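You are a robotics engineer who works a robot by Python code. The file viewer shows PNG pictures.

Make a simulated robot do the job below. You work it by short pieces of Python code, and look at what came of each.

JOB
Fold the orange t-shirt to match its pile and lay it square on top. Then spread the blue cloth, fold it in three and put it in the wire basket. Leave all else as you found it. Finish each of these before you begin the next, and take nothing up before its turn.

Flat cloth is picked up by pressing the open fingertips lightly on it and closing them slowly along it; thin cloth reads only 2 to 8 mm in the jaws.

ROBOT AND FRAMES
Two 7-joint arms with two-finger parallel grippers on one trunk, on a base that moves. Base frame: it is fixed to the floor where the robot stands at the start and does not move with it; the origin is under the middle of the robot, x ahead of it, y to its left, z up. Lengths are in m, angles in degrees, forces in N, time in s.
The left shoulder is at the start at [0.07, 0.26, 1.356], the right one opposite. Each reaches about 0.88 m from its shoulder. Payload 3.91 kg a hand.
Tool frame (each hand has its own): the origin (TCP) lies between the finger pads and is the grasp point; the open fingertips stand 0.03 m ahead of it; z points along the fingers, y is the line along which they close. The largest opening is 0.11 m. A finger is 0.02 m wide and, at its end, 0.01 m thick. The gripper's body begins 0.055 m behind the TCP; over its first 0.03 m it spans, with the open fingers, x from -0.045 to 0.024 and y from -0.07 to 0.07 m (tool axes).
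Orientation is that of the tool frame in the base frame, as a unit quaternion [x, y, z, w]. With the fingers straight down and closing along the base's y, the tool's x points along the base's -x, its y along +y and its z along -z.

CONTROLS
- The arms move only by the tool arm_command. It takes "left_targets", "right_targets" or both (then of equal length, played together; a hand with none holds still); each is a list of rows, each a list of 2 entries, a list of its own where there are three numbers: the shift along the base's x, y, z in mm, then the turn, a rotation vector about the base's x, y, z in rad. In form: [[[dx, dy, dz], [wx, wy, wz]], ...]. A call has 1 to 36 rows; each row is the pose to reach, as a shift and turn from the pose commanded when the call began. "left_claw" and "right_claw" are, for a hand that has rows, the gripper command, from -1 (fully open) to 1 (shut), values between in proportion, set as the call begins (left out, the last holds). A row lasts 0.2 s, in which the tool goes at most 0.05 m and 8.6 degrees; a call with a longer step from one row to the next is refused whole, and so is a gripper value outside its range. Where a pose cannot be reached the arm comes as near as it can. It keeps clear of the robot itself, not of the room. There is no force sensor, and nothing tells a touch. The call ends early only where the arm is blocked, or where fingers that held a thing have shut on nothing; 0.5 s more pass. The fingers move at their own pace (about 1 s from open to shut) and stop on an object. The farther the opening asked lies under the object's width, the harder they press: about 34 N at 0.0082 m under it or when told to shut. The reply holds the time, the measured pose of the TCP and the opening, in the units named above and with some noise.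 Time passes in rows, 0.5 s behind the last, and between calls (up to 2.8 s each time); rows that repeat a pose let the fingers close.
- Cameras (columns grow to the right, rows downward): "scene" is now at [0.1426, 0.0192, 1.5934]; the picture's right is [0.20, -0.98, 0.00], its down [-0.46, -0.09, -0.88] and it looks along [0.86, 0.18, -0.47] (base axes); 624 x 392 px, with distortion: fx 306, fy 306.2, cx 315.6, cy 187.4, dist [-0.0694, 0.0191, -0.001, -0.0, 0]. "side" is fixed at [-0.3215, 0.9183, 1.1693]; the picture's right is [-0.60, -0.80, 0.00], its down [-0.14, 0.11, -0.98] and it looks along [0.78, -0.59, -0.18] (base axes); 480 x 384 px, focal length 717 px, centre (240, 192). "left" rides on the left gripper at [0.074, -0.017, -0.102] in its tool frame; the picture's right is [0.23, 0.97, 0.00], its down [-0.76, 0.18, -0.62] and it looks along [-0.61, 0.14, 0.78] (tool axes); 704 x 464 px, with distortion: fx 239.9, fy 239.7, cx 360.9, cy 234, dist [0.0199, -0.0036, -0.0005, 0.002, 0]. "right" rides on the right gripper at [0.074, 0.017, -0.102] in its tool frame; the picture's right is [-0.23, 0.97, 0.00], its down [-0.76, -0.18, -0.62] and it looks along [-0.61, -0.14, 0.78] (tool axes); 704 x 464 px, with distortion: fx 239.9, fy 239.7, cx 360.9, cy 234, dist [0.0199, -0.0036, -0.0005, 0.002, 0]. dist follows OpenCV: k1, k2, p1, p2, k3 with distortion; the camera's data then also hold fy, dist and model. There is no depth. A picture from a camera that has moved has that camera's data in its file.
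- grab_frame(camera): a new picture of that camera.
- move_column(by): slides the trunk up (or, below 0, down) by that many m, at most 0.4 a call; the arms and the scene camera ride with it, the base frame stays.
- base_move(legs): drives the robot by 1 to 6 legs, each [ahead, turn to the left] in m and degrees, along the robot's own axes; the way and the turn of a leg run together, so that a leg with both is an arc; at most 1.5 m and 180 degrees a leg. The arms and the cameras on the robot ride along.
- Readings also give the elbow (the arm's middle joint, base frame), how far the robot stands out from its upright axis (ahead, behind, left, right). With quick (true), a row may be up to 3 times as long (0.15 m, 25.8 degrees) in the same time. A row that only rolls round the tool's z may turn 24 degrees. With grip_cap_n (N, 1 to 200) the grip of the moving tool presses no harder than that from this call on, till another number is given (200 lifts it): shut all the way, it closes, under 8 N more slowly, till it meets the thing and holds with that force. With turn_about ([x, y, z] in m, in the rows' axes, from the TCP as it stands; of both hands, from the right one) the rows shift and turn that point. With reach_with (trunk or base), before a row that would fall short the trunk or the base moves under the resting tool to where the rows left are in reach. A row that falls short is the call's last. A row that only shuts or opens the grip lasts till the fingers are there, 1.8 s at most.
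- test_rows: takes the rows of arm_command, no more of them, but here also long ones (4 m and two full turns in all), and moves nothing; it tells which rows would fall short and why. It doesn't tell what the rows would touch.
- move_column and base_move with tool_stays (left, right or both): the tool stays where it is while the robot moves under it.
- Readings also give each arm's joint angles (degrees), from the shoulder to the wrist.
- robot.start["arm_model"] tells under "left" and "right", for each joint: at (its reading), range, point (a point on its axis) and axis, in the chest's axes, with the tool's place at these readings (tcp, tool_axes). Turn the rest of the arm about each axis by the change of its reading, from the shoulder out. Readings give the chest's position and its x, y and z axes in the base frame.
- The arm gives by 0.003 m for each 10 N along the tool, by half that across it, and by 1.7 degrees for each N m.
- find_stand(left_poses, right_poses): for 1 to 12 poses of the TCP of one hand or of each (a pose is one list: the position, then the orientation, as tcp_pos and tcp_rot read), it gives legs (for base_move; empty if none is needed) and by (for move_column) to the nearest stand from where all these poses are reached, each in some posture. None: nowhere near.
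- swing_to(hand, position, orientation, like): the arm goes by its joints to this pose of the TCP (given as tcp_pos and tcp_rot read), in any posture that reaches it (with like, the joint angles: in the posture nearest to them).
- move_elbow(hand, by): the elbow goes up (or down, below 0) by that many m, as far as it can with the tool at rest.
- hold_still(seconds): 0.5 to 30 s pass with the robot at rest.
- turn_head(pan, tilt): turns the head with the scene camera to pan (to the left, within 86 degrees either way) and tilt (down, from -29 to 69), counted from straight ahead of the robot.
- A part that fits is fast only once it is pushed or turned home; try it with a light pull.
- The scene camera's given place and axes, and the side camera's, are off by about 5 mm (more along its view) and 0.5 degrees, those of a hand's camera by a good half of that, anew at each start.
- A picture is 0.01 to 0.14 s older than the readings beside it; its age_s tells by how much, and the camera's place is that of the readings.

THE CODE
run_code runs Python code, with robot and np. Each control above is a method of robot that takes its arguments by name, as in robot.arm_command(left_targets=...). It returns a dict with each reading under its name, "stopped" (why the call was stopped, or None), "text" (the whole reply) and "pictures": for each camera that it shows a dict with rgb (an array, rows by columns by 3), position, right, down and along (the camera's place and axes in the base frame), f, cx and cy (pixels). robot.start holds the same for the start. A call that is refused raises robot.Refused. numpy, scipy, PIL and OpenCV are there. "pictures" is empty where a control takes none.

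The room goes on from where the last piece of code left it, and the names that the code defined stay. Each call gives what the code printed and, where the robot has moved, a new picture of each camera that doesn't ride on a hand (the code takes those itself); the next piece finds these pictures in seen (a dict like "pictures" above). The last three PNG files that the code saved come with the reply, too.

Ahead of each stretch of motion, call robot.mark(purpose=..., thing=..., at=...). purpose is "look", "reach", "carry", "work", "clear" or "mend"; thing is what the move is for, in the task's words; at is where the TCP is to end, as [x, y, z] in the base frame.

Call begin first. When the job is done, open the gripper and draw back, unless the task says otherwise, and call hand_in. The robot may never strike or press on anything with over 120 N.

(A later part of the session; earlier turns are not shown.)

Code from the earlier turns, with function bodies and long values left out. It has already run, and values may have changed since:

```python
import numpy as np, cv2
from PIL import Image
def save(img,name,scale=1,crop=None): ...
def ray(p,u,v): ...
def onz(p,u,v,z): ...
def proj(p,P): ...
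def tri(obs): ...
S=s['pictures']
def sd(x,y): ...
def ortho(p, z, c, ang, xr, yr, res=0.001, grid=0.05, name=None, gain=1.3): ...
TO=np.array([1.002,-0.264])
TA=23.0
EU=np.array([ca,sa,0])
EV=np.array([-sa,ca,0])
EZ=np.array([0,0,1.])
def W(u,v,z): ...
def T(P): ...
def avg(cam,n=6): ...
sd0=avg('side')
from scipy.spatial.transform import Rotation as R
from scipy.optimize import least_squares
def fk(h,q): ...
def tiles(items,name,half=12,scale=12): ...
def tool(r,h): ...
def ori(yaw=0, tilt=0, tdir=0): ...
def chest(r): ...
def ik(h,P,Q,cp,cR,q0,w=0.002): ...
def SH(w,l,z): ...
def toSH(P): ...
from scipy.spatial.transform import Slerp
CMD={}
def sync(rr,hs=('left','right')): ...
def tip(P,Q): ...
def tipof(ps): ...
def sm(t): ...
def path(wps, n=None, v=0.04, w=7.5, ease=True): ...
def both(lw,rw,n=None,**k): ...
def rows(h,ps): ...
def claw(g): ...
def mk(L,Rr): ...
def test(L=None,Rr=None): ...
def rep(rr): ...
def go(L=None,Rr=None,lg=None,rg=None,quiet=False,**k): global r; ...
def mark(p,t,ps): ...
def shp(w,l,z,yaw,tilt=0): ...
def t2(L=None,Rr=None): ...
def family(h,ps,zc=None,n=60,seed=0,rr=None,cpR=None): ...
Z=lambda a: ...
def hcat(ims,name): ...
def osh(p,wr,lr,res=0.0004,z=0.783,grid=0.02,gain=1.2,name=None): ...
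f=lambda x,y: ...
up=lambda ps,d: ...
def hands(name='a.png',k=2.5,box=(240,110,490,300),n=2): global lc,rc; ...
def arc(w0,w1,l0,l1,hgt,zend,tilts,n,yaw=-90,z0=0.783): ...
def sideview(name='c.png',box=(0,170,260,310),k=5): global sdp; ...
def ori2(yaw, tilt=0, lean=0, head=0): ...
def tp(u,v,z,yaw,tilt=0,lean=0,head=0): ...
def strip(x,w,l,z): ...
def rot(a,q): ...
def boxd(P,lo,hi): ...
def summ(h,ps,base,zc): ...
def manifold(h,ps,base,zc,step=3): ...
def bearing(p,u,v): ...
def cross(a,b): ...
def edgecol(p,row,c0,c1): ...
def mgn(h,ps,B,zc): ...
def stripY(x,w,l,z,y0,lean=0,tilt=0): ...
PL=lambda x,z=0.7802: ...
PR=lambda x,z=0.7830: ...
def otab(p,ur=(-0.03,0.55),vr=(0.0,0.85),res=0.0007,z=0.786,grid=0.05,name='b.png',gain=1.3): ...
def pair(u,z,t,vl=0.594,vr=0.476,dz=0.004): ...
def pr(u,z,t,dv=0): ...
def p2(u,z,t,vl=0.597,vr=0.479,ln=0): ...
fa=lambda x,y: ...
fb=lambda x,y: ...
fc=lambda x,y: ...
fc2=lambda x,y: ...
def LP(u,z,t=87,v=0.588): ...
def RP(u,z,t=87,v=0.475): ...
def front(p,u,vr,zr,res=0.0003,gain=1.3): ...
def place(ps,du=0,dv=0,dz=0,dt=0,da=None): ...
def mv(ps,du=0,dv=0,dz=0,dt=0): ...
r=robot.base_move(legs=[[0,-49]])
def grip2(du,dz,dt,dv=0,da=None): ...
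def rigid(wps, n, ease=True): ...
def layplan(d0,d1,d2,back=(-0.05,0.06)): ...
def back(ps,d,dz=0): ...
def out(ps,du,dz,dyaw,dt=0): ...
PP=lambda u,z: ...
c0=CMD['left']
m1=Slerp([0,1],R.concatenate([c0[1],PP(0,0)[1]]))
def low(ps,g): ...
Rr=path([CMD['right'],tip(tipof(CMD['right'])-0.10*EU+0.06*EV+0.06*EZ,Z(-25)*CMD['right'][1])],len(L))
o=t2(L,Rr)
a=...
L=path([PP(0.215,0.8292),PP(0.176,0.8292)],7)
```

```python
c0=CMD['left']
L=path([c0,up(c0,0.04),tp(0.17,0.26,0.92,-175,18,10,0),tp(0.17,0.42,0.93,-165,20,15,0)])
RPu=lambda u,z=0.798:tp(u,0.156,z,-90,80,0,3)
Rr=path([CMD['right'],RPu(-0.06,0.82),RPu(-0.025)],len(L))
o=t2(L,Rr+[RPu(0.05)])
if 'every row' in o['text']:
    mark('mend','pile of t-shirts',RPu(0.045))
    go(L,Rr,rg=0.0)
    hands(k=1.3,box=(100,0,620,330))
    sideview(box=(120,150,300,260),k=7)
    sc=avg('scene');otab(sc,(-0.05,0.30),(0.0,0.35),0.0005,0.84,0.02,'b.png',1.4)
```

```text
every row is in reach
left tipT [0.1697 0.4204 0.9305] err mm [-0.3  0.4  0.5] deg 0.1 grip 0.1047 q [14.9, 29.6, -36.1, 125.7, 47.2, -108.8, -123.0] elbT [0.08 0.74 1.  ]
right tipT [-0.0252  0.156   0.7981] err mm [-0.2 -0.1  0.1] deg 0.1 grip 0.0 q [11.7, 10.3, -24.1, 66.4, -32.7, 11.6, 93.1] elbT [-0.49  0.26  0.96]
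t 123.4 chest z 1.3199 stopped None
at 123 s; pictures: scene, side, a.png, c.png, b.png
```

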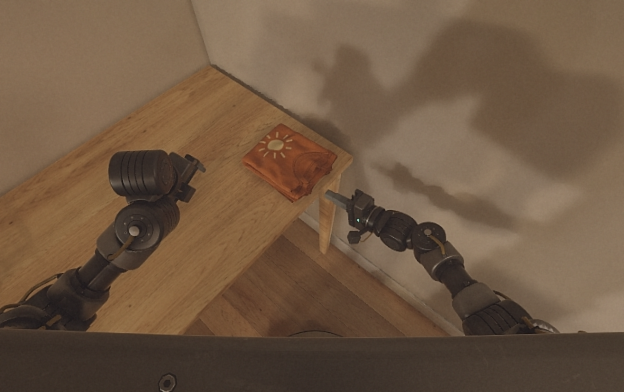

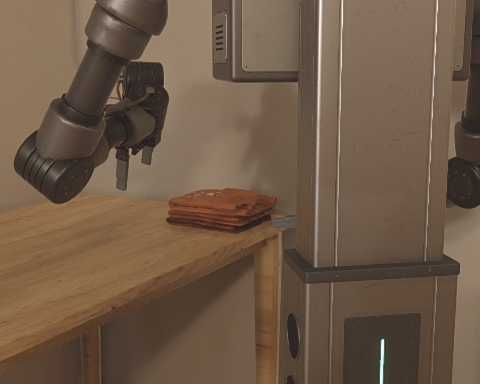

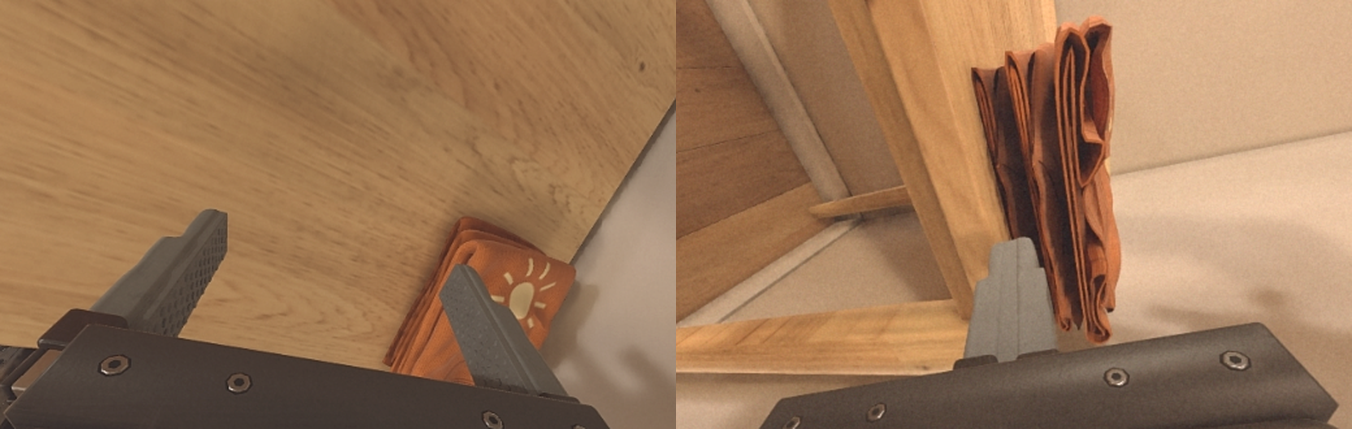

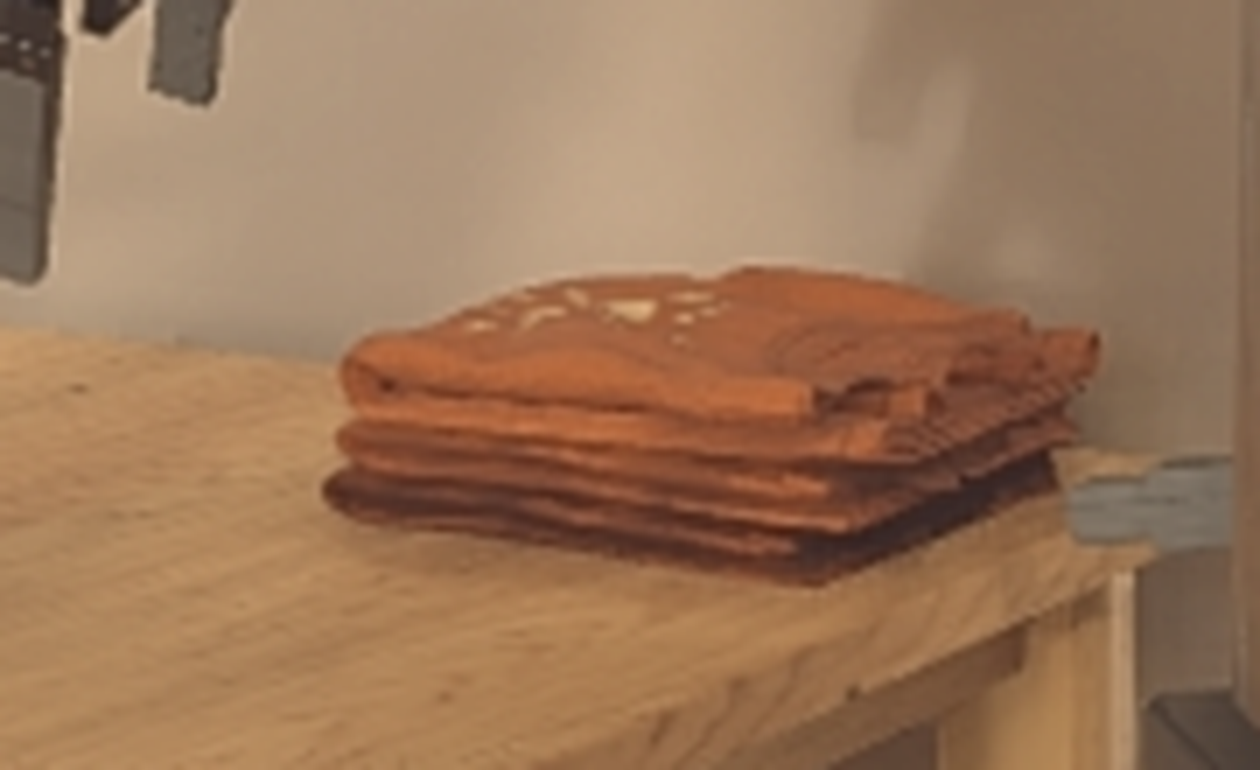

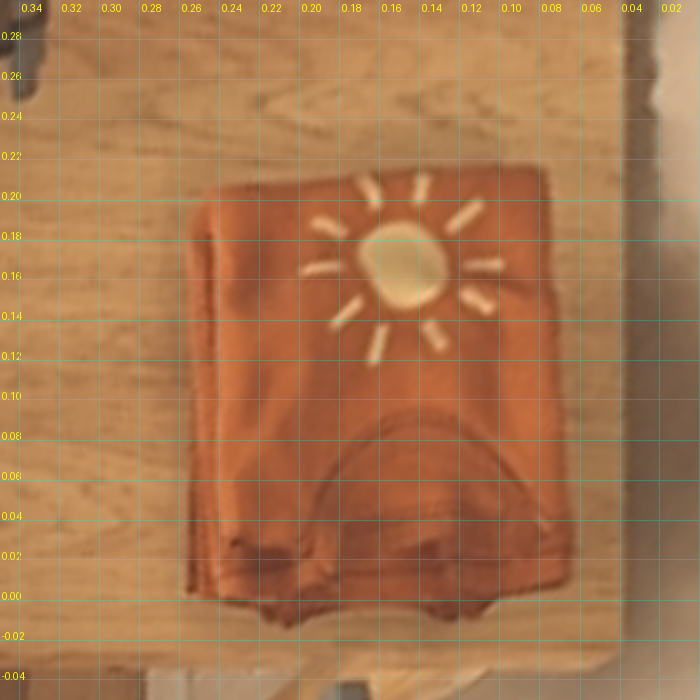

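```python
Rr=path([CMD['right'],RPu(0.038)],9)
go(None,Rr)
hands(k=1.3,box=(100,0,620,330))
sideview(box=(120,150,300,260),k=7)
sc=avg('scene');otab(sc,(-0.05,0.30),(0.0,0.35),0.0005,0.84,0.02,'b.png',1.4)
```

```text
left tipT [0.1695 0.4203 0.9305] err mm [-0.4  0.3  0.5] deg 0.1 grip 0.1047 q [14.9, 29.6, -36.1, 125.7, 47.2, -108.8, -123.0] elbT [0.08 0.74 1.  ]
right tipT [0.0373 0.1565 0.7985] err mm [-0.7  0.4  0.5] deg 0.1 grip 0.0 q [19.5, 4.1, -26.5, 54.3, -30.8, 13.0, 90.6] elbT [-0.43  0.25  0.97]
t 125.6 chest z 1.3199 stopped None
at 126 s; pictures: scene, side, a.png, c.png, b.png
```

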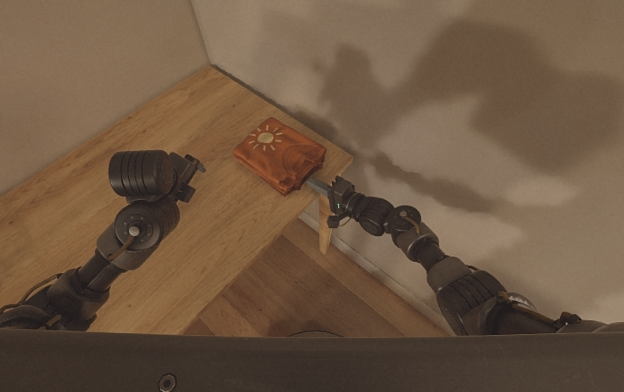

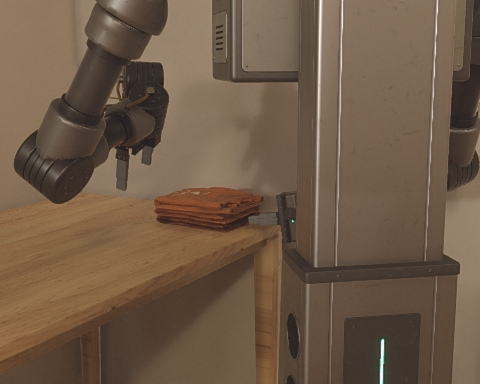

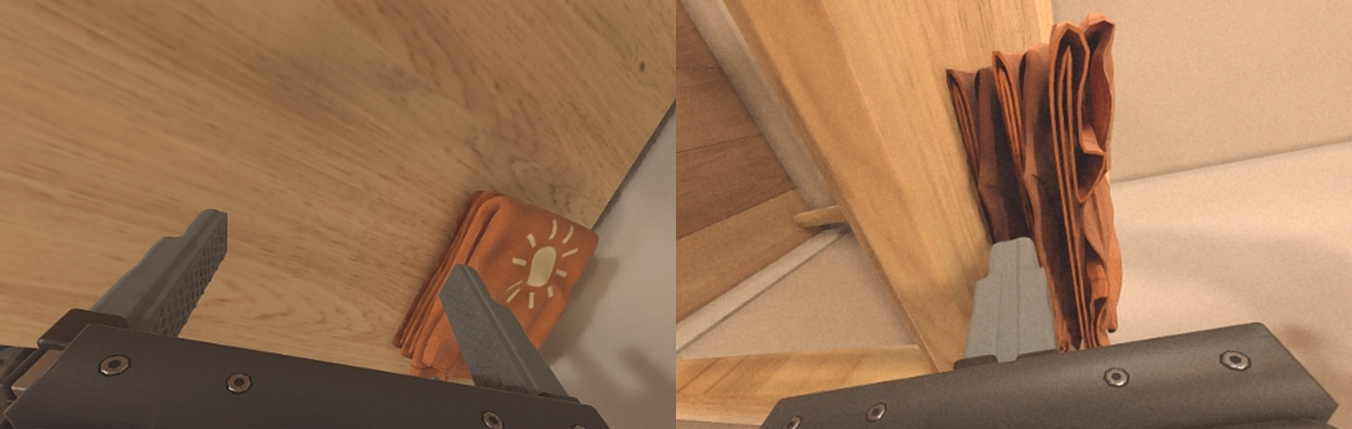

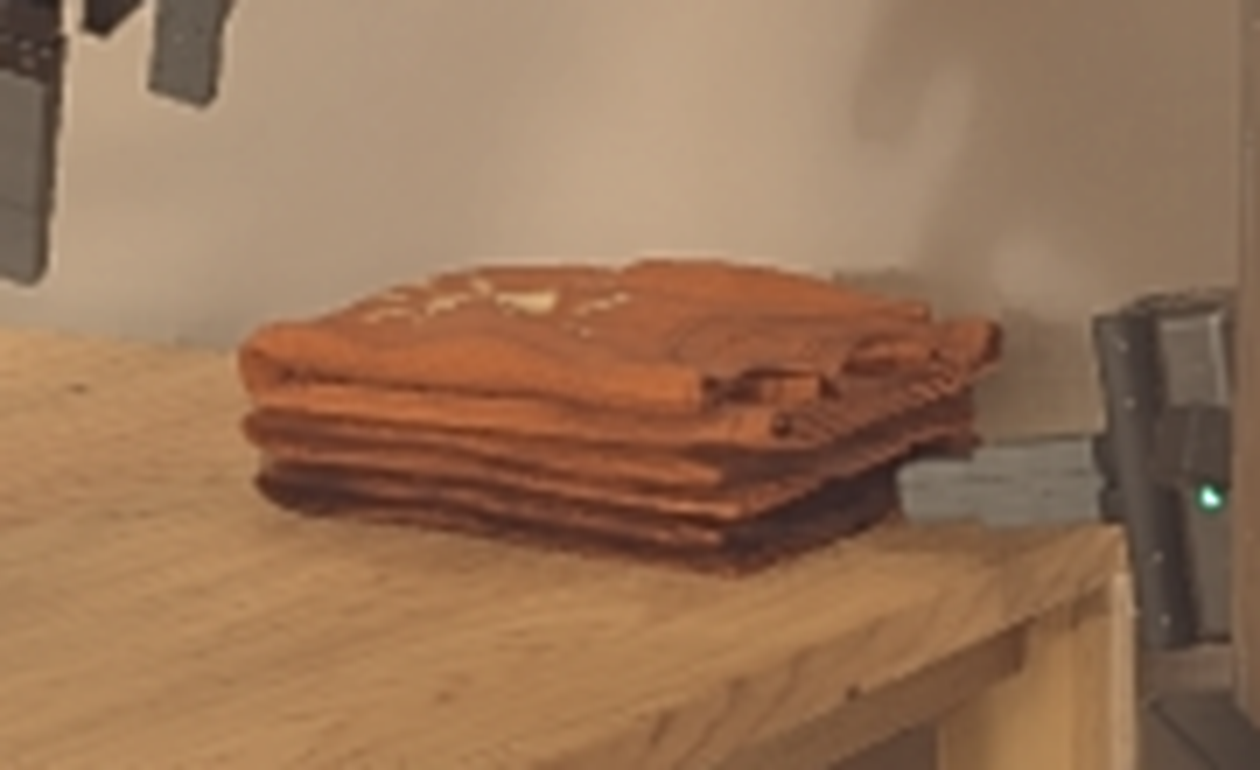

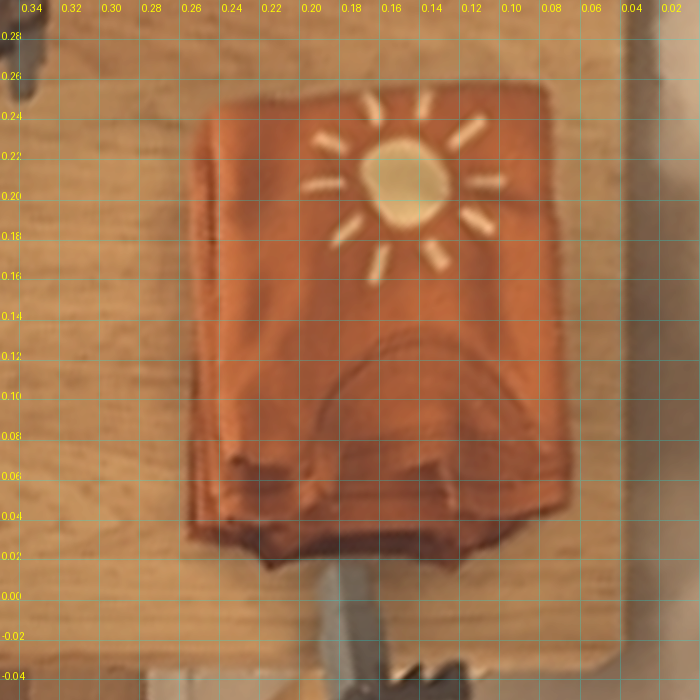

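```python
lc=avg('left',4);rc=avg('right',3);sc=avg('scene',6)
hcat([otab(lc,(0.0,0.30),(0.03,0.30),0.0005,0.84,0.02,None,1.3),otab(sc,(0.0,0.30),(0.03,0.30),0.0005,0.84,0.02,None,1.4)],'a.png')
front(rc,0.048,(0.03,0.28),(0.77,0.87),0.0002).save('b.png')
save(np.clip(lc['rgb']*1.4,0,255).astype(np.uint8),'c.png',6,(385,130,575,300))
```

```text
at 126 s; pictures: a.png, b.png, c.png
```

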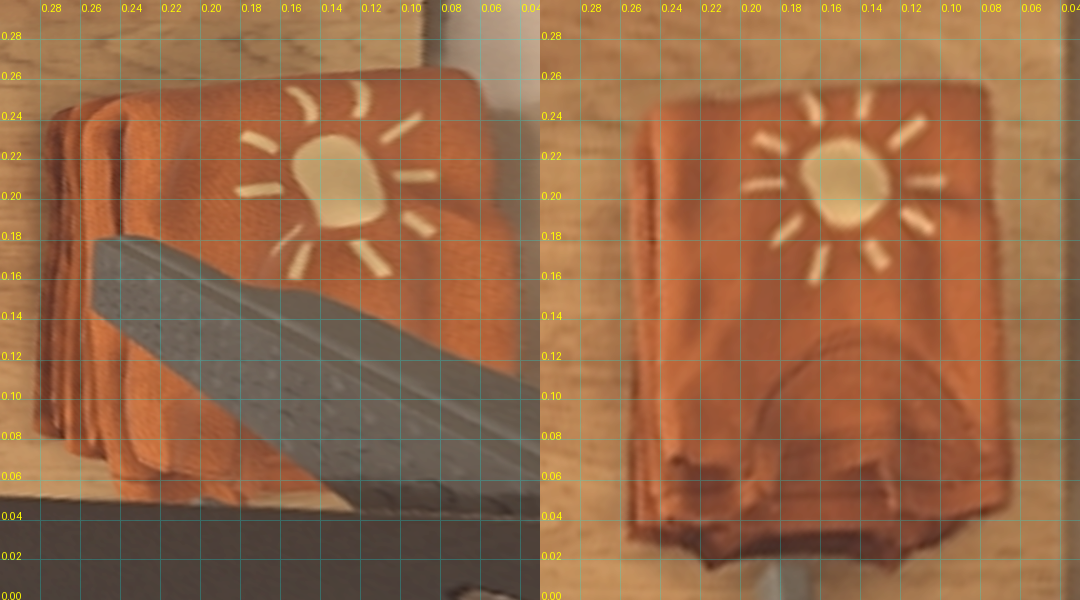

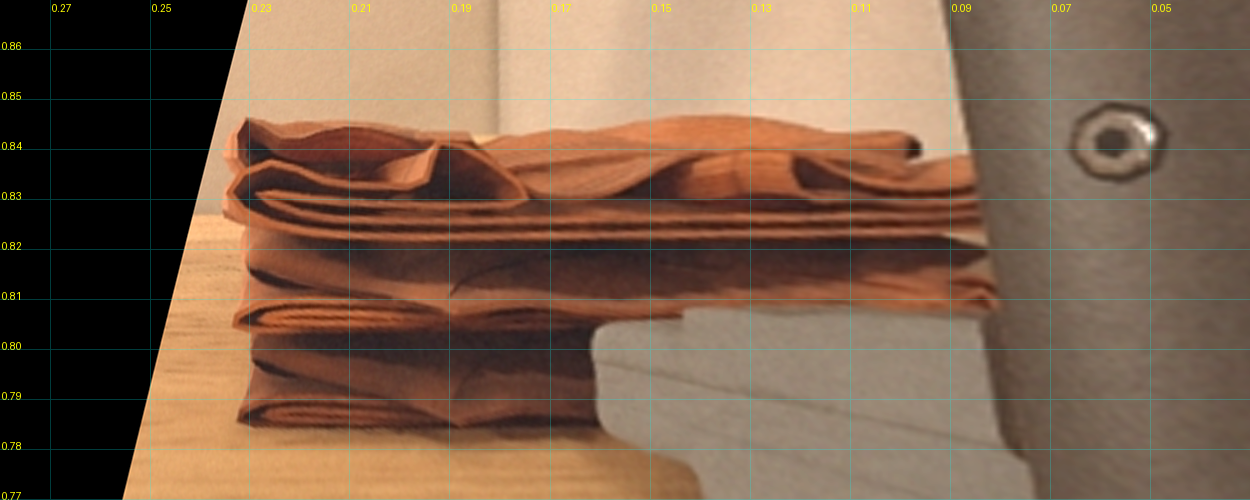

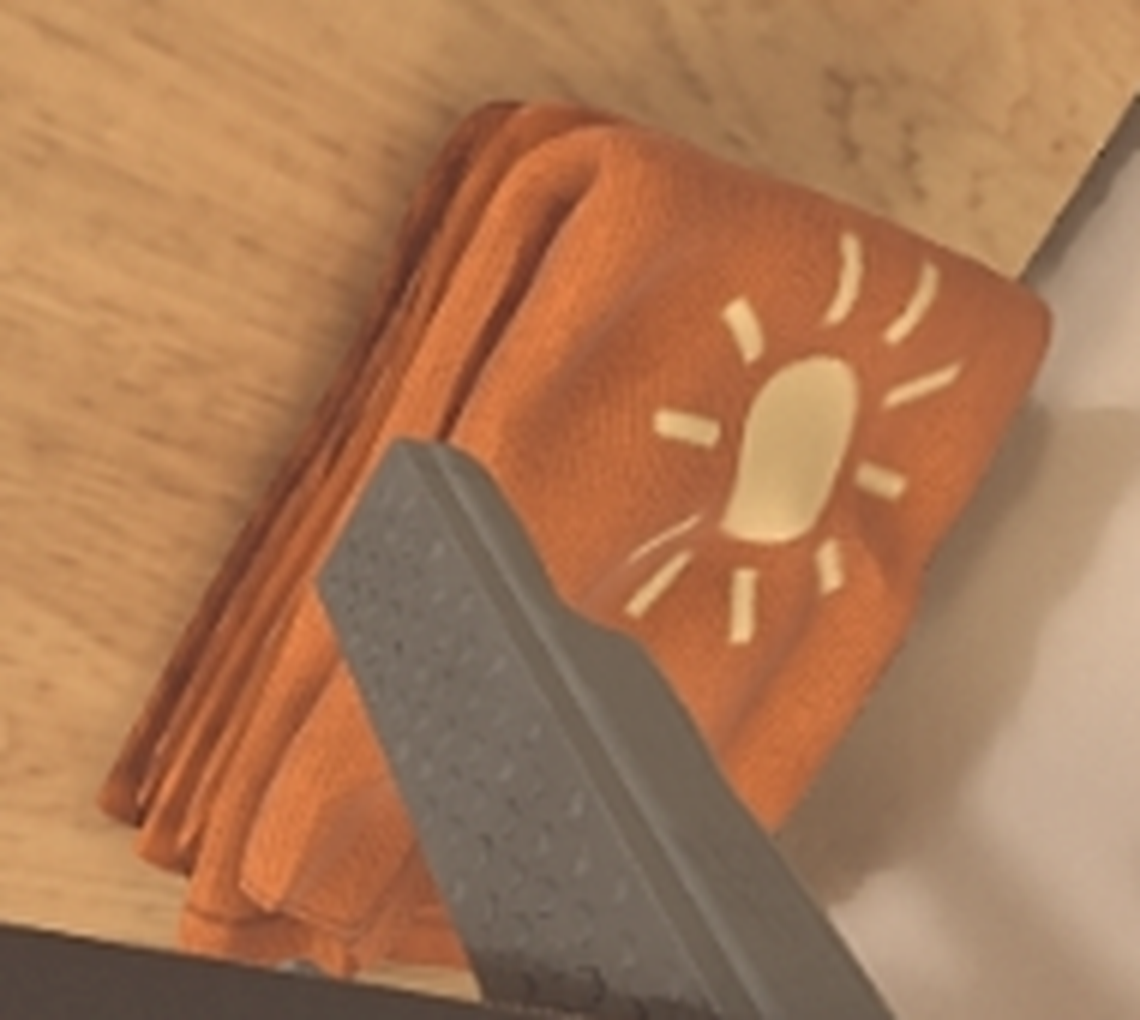

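```python
PS=lambda u,z:tp(u,0.150,z,-180,15,0,3)
L=path([CMD['left'],tp(0.11,0.22,0.90,-178,16,4,2),PS(0.092,0.865),PS(0.092,0.835)],11)
L+=path([L[-1],PS(0.077,0.835)],4)+[PS(0.077,0.835),PS(0.077,0.85),PS(0.08,0.875)]
L+=path([L[-1],tp(0.12,0.27,0.91,-175,18,10,0),tp(0.15,0.42,0.93,-165,20,15,0)],9)
Rr=path([CMD['right'],RPu(-0.04,0.80),tip(W(-0.14,0.20,0.88),Z(-30)*ori2(-90,60))],11)
o=t2(L,Rr)
if 'every row' in o['text']:
    mark('mend','orange t-shirt',PS(0.077,0.835))
    go(L,Rr)
    lc=avg('left',3);sc=avg('scene',6)
    sideview(box=(120,150,300,260),k=7)
    hcat([otab(lc,(0.0,0.30),(0.03,0.30),0.0005,0.84,0.02,None,1.3),otab(sc,(0.0,0.30),(0.03,0.30),0.0005,0.84,0.02,None,1.4)],'a.png')
```

```text
every row is in reach
left tipT [0.1497 0.4202 0.9304] err mm [-0.2  0.2  0.4] deg 0.1 grip 0.1047 q [16.4, 32.0, -42.5, 128.2, 46.7, -109.2, -115.9] elbT [0.09 0.74 1.01]
right tipT [-0.1402  0.2002  0.8804] err mm [-0.3  0.1  0.4] deg 0.2 grip 0.0 q [-19.8, -2.5, -18.8, 120.6, 2.4, -42.5, 79.6] elbT [-0.56  0.47  0.95]
t 131.5 chest z 1.3196 stopped None
at 132 s; pictures: scene, side, c.png, a.png
```

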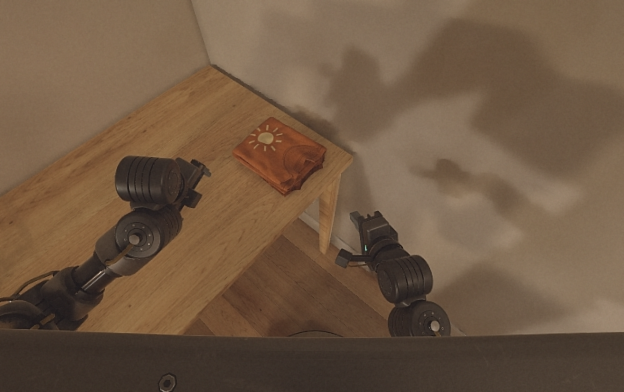

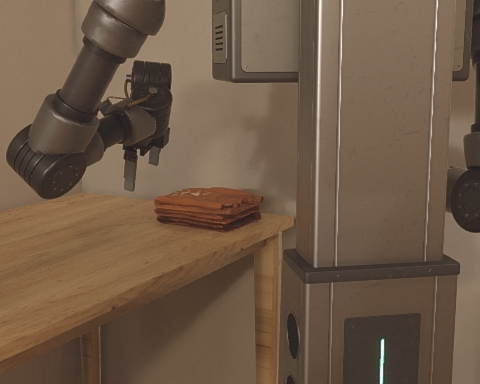

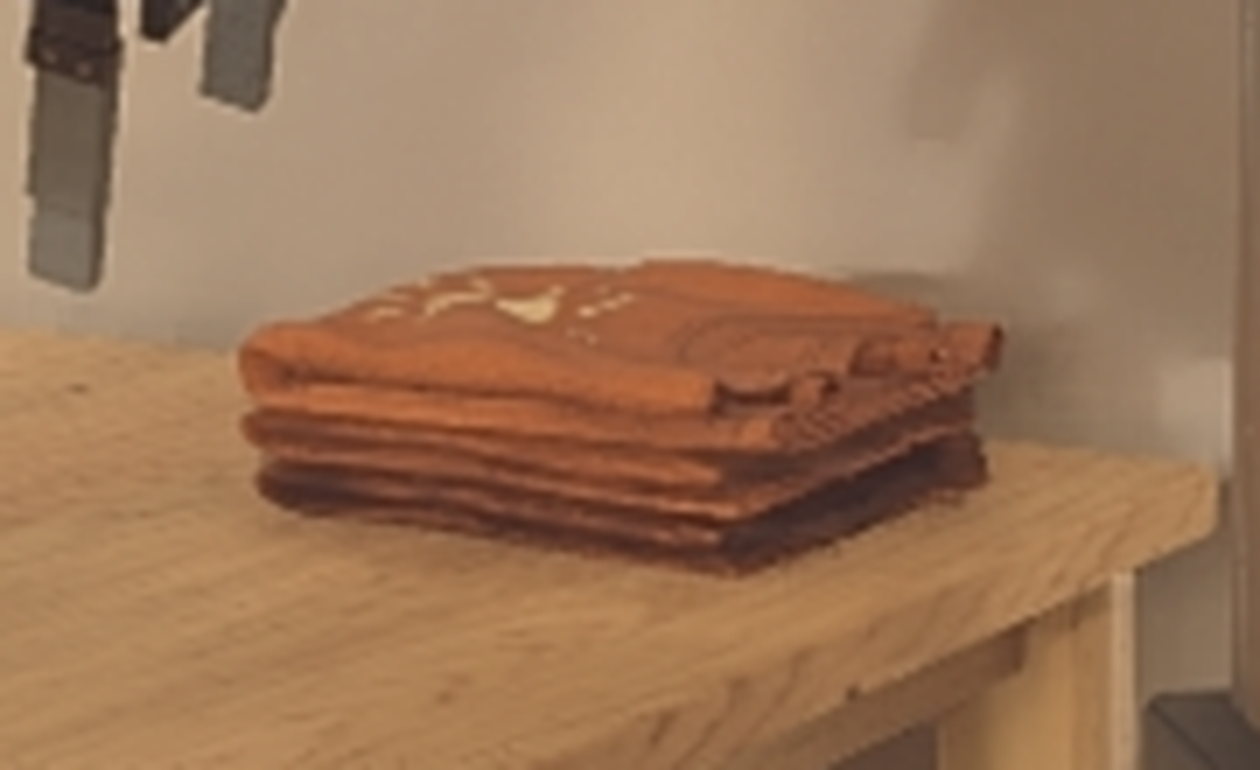

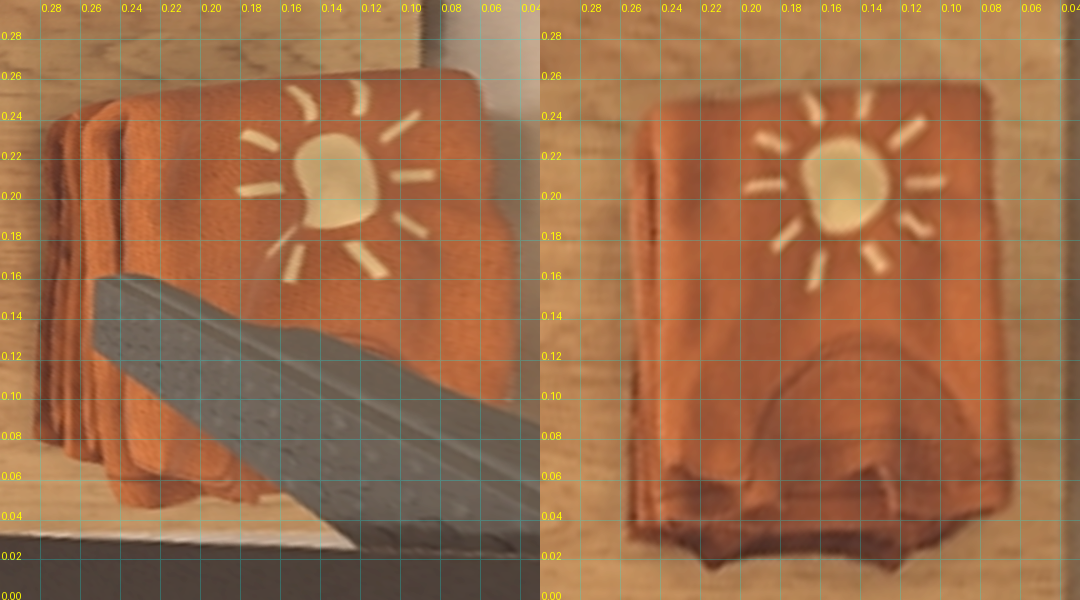

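```python
def sim(b,legs):
    u,v,h=b
    for d,t in legs:
        c=d if t==0 else d*np.sin(np.radians(t/2))/np.radians(t/2)
        u+=c*np.cos(np.radians(h+t/2));v+=c*np.sin(np.radians(h+t/2));h+=t
    return np.array([u,v,h])
def basenow():
    x,y,h=r['robot x, y, heading'];t=T([x,y,0]);return np.array([t[0],t[1],h-TA])
b=basenow();goal=np.array([-0.28,0.90,4])
f=lambda p:sim(b,[[p[0],12],[0,p[1]],[p[2],-26]])-goal
p=least_squares(f,[-0.2,60,0.28]).x;print(b,p)
legs=[[float(p[0]),12],[0,float(p[1])],[float(p[2]),-26]]
robot.mark(purpose='reach',thing='blue cloth',at=W(0.17,1.06,0.93).tolist())
r=robot.base_move(legs=legs);sync(r);rep(r);print(basenow())
sc=avg('scene',8);lc=avg('left',3)
otab(sc,(0.05,0.3),(0.88,1.25),0.0003,0.795,0.02,'a.png',1.6)
save(lc['rgb'],'b.png',2)
```

```text
[ -0.36410924   0.59692115 -49.8       ] [-0.30441433 67.8         0.32002471]
left tipT [-0.0037  0.6859  0.9304] err mm [0. 0. 0.] deg 0.0 grip 0.1047 q [16.5, 32.0, -42.6, 128.2, 46.5, -109.3, -115.6] elbT [-0.11  0.99  1.01]
right tipT [-0.2511  0.4192  0.8801] err mm [0. 0. 0.] deg 0.0 grip 0.0 q [-19.7, -2.5, -18.8, 120.5, 2.4, -42.5, 79.6] elbT [-0.71  0.61  0.95]
t 137.9 chest z 1.3196 stopped stopped in leg 1: the robot was blocked (the scanner: something stands in the base's way); the commanded pose is now the measured one
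[ -0.54291647   0.76918048 -39.6       ]
at 138 s; pictures: scene, side, a.png, b.png
```

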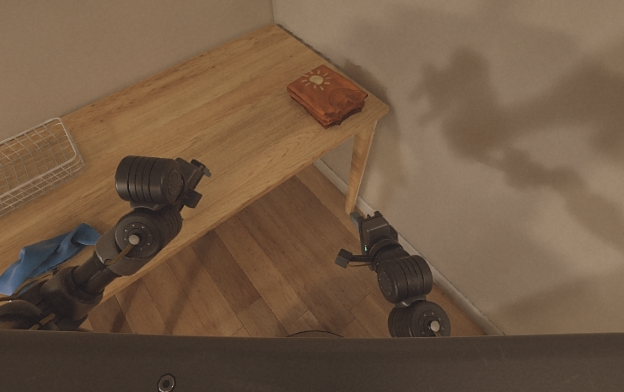

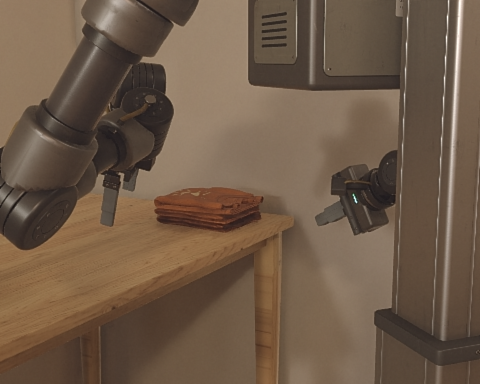

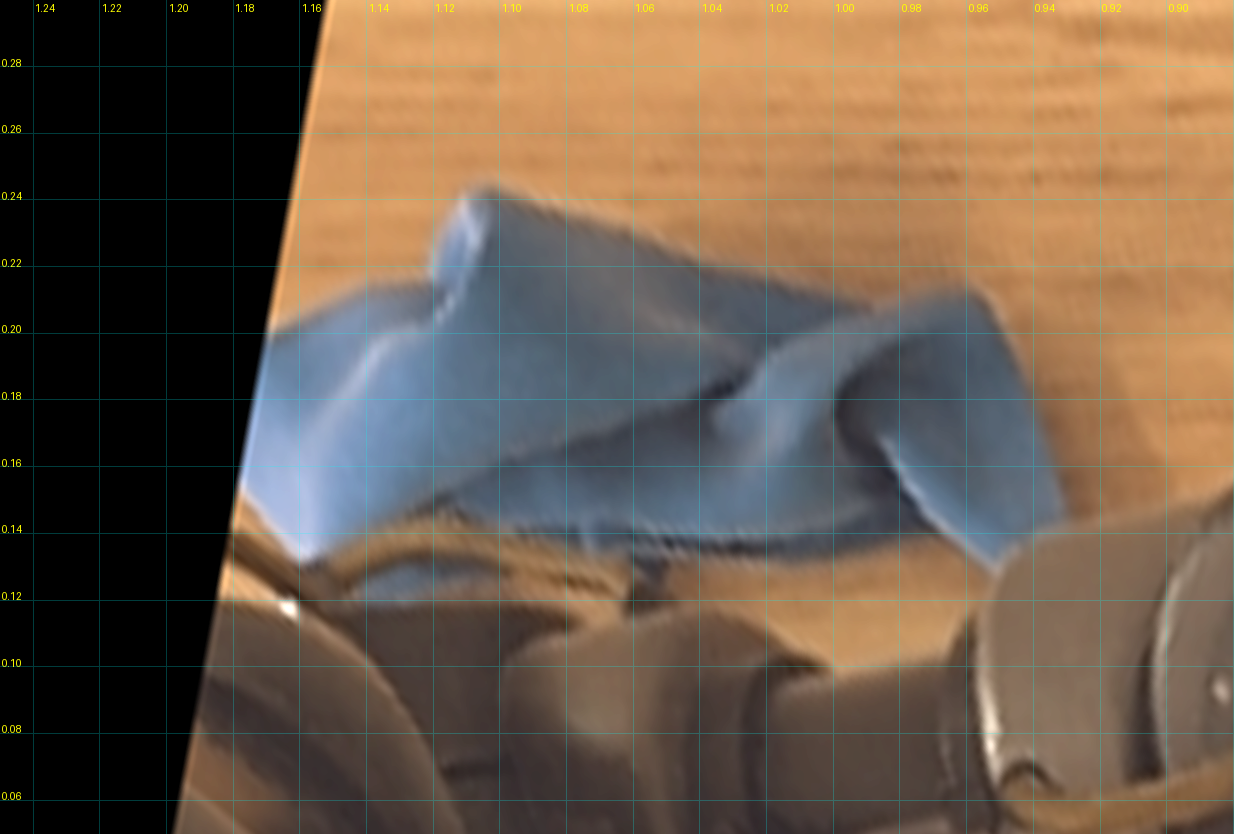

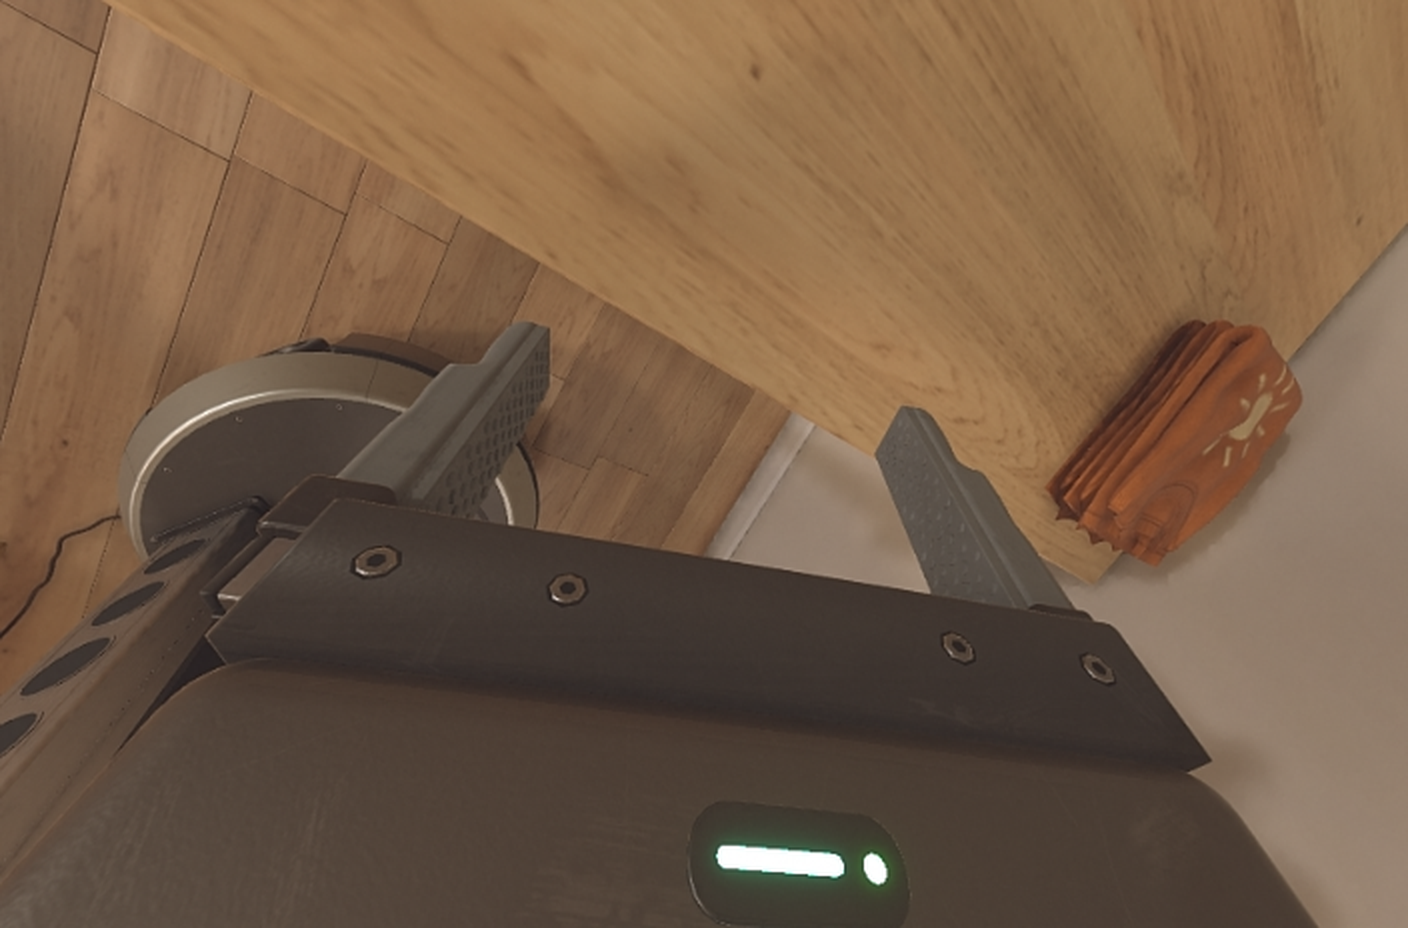

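```python
print(r['text'][-600:])
for uv in[(58,259),(31,270),(25,288),(0,316)]: print(T(onz(lc,*uv,0.0)).round(3))
rc=avg('right',2)
A=ortho(lc,0.0,TO,TA,(-1.6,0.2),(-0.1,1.7),0.003,0.2,None,1.2);B_=ortho(rc,0.0,TO,TA,(-1.6,0.2),(-0.1,1.7),0.003,0.2,None,1.4)
hcat([A,B_],'a.png')
A=ortho(S['left'],0.0,TO,TA,(-1.6,0.2),(-0.1,1.7),0.003,0.2,None,1.2);B_=ortho(S['right'],0.0,TO,TA,(-1.6,0.2),(-0.1,1.7),0.003,0.2,None,1.4)
hcat([A,B_],'b.png')
save(rc['rgb'],'c.png',1.5)
```

```text
.0224, 0.8951]
right_tcp_rot: [0.596, 0.628, 0.363, 0.344]
right_grip_width: 0.0
right_joint angles: [-19.7, -2.5, -18.8, 120.5, 2.4, -42.5, 79.6]
right_elbow: [0.108, 0.021, 0.954]
trunk travel left (down, up): [-0.83, 0.11]
robot x, y, heading: [0.2017, 0.2319, -16.6]
stands out: [0.52, 0.28, 0.52, 0.32]
chest position: [0.204, 0.2363, 1.3196]
chest axes: [[0.9572, -0.2893, -0.0001], [0.2893, 0.9572, -0.0001], [0.0001, 0.0001, 1.0]]
head pan, tilt: [0.0, 58.0]
stopped in leg 1: the robot was blocked (the scanner: something stands in the base's way); the commanded pose is now the measured one
[-0.776  1.1    0.   ]
[-0.84   1.152  0.   ]
[-0.918  1.153  0.   ]
[-1.053  1.19   0.   ]
at 138 s; pictures: a.png, b.png, c.png
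```

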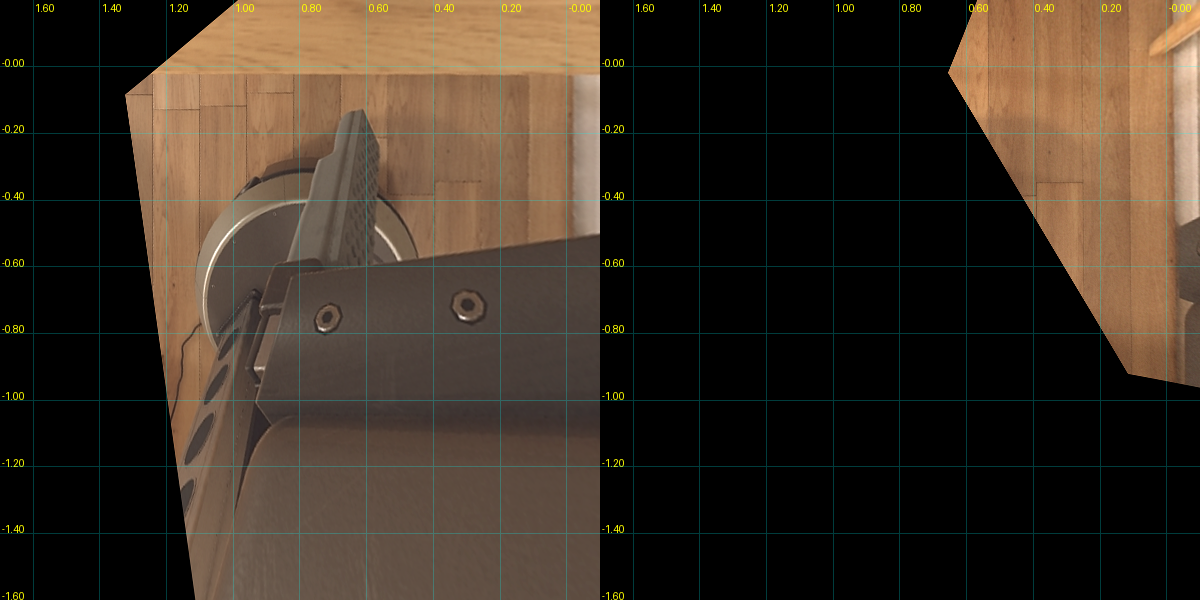

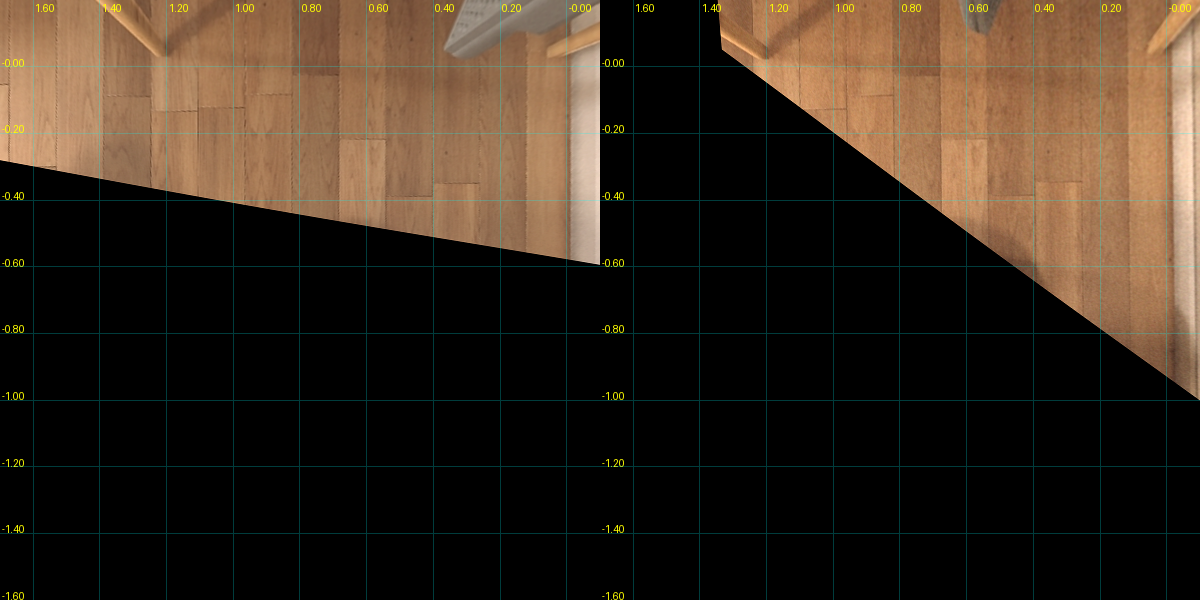

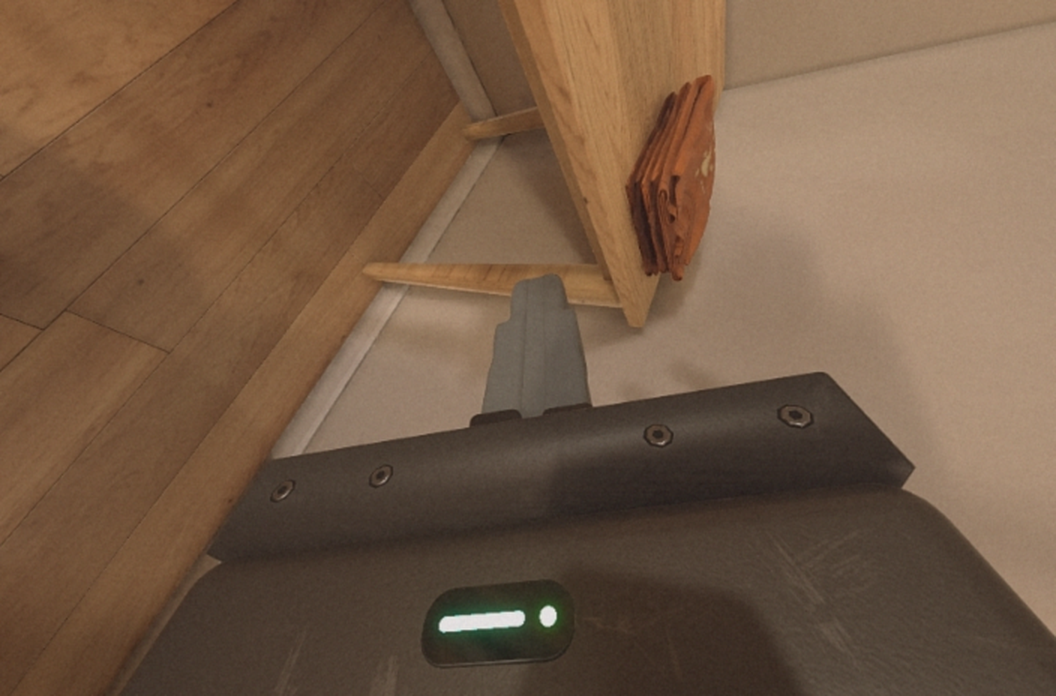

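```python
b=basenow();goal=np.array([-0.28,0.88,5])
f=lambda p:sim(b,[[0.05,15],[0,p[0]],[p[1],p[2]]])-goal
p=least_squares(f,[60,0.25,-30]).x;print(b,p)
legs=[[0.05,15],[0,float(p[0])],[float(p[1]),float(p[2])]]
r=robot.base_move(legs=legs);sync(r);rep(r);print(basenow())
sc=avg('scene',8);lc=avg('left',3);rc=avg('right',3)
otab(sc,(0.05,0.3),(0.88,1.25),0.0003,0.795,0.02,'a.png',1.6)
save(lc['rgb'],'b.png',2);save(rc['rgb'],'c.png',2)
```

```text
[ -0.54291647   0.76918048 -39.6       ] [ 83.38191033   0.26970709 -53.78191033]
left tipT [0.1578 1.1981 0.9303] err mm [0. 0. 0.] deg 0.0 grip 0.1047 q [16.5, 31.9, -42.5, 128.2, 46.4, -109.3, -115.5] elbT [-0.14  1.34  1.01]
right tipT [0.1718 0.8346 0.8801] err mm [0. 0. 0.] deg 0.0 grip 0.0 q [-19.7, -2.5, -18.7, 120.6, 2.4, -42.5, 79.7] elbT [-0.29  0.64  0.95]
t 145.6 chest z 1.3196 stopped None
[-0.28008511  0.88086224  5.5       ]
at 146 s; pictures: scene, side, a.png, b.png, c.png
```

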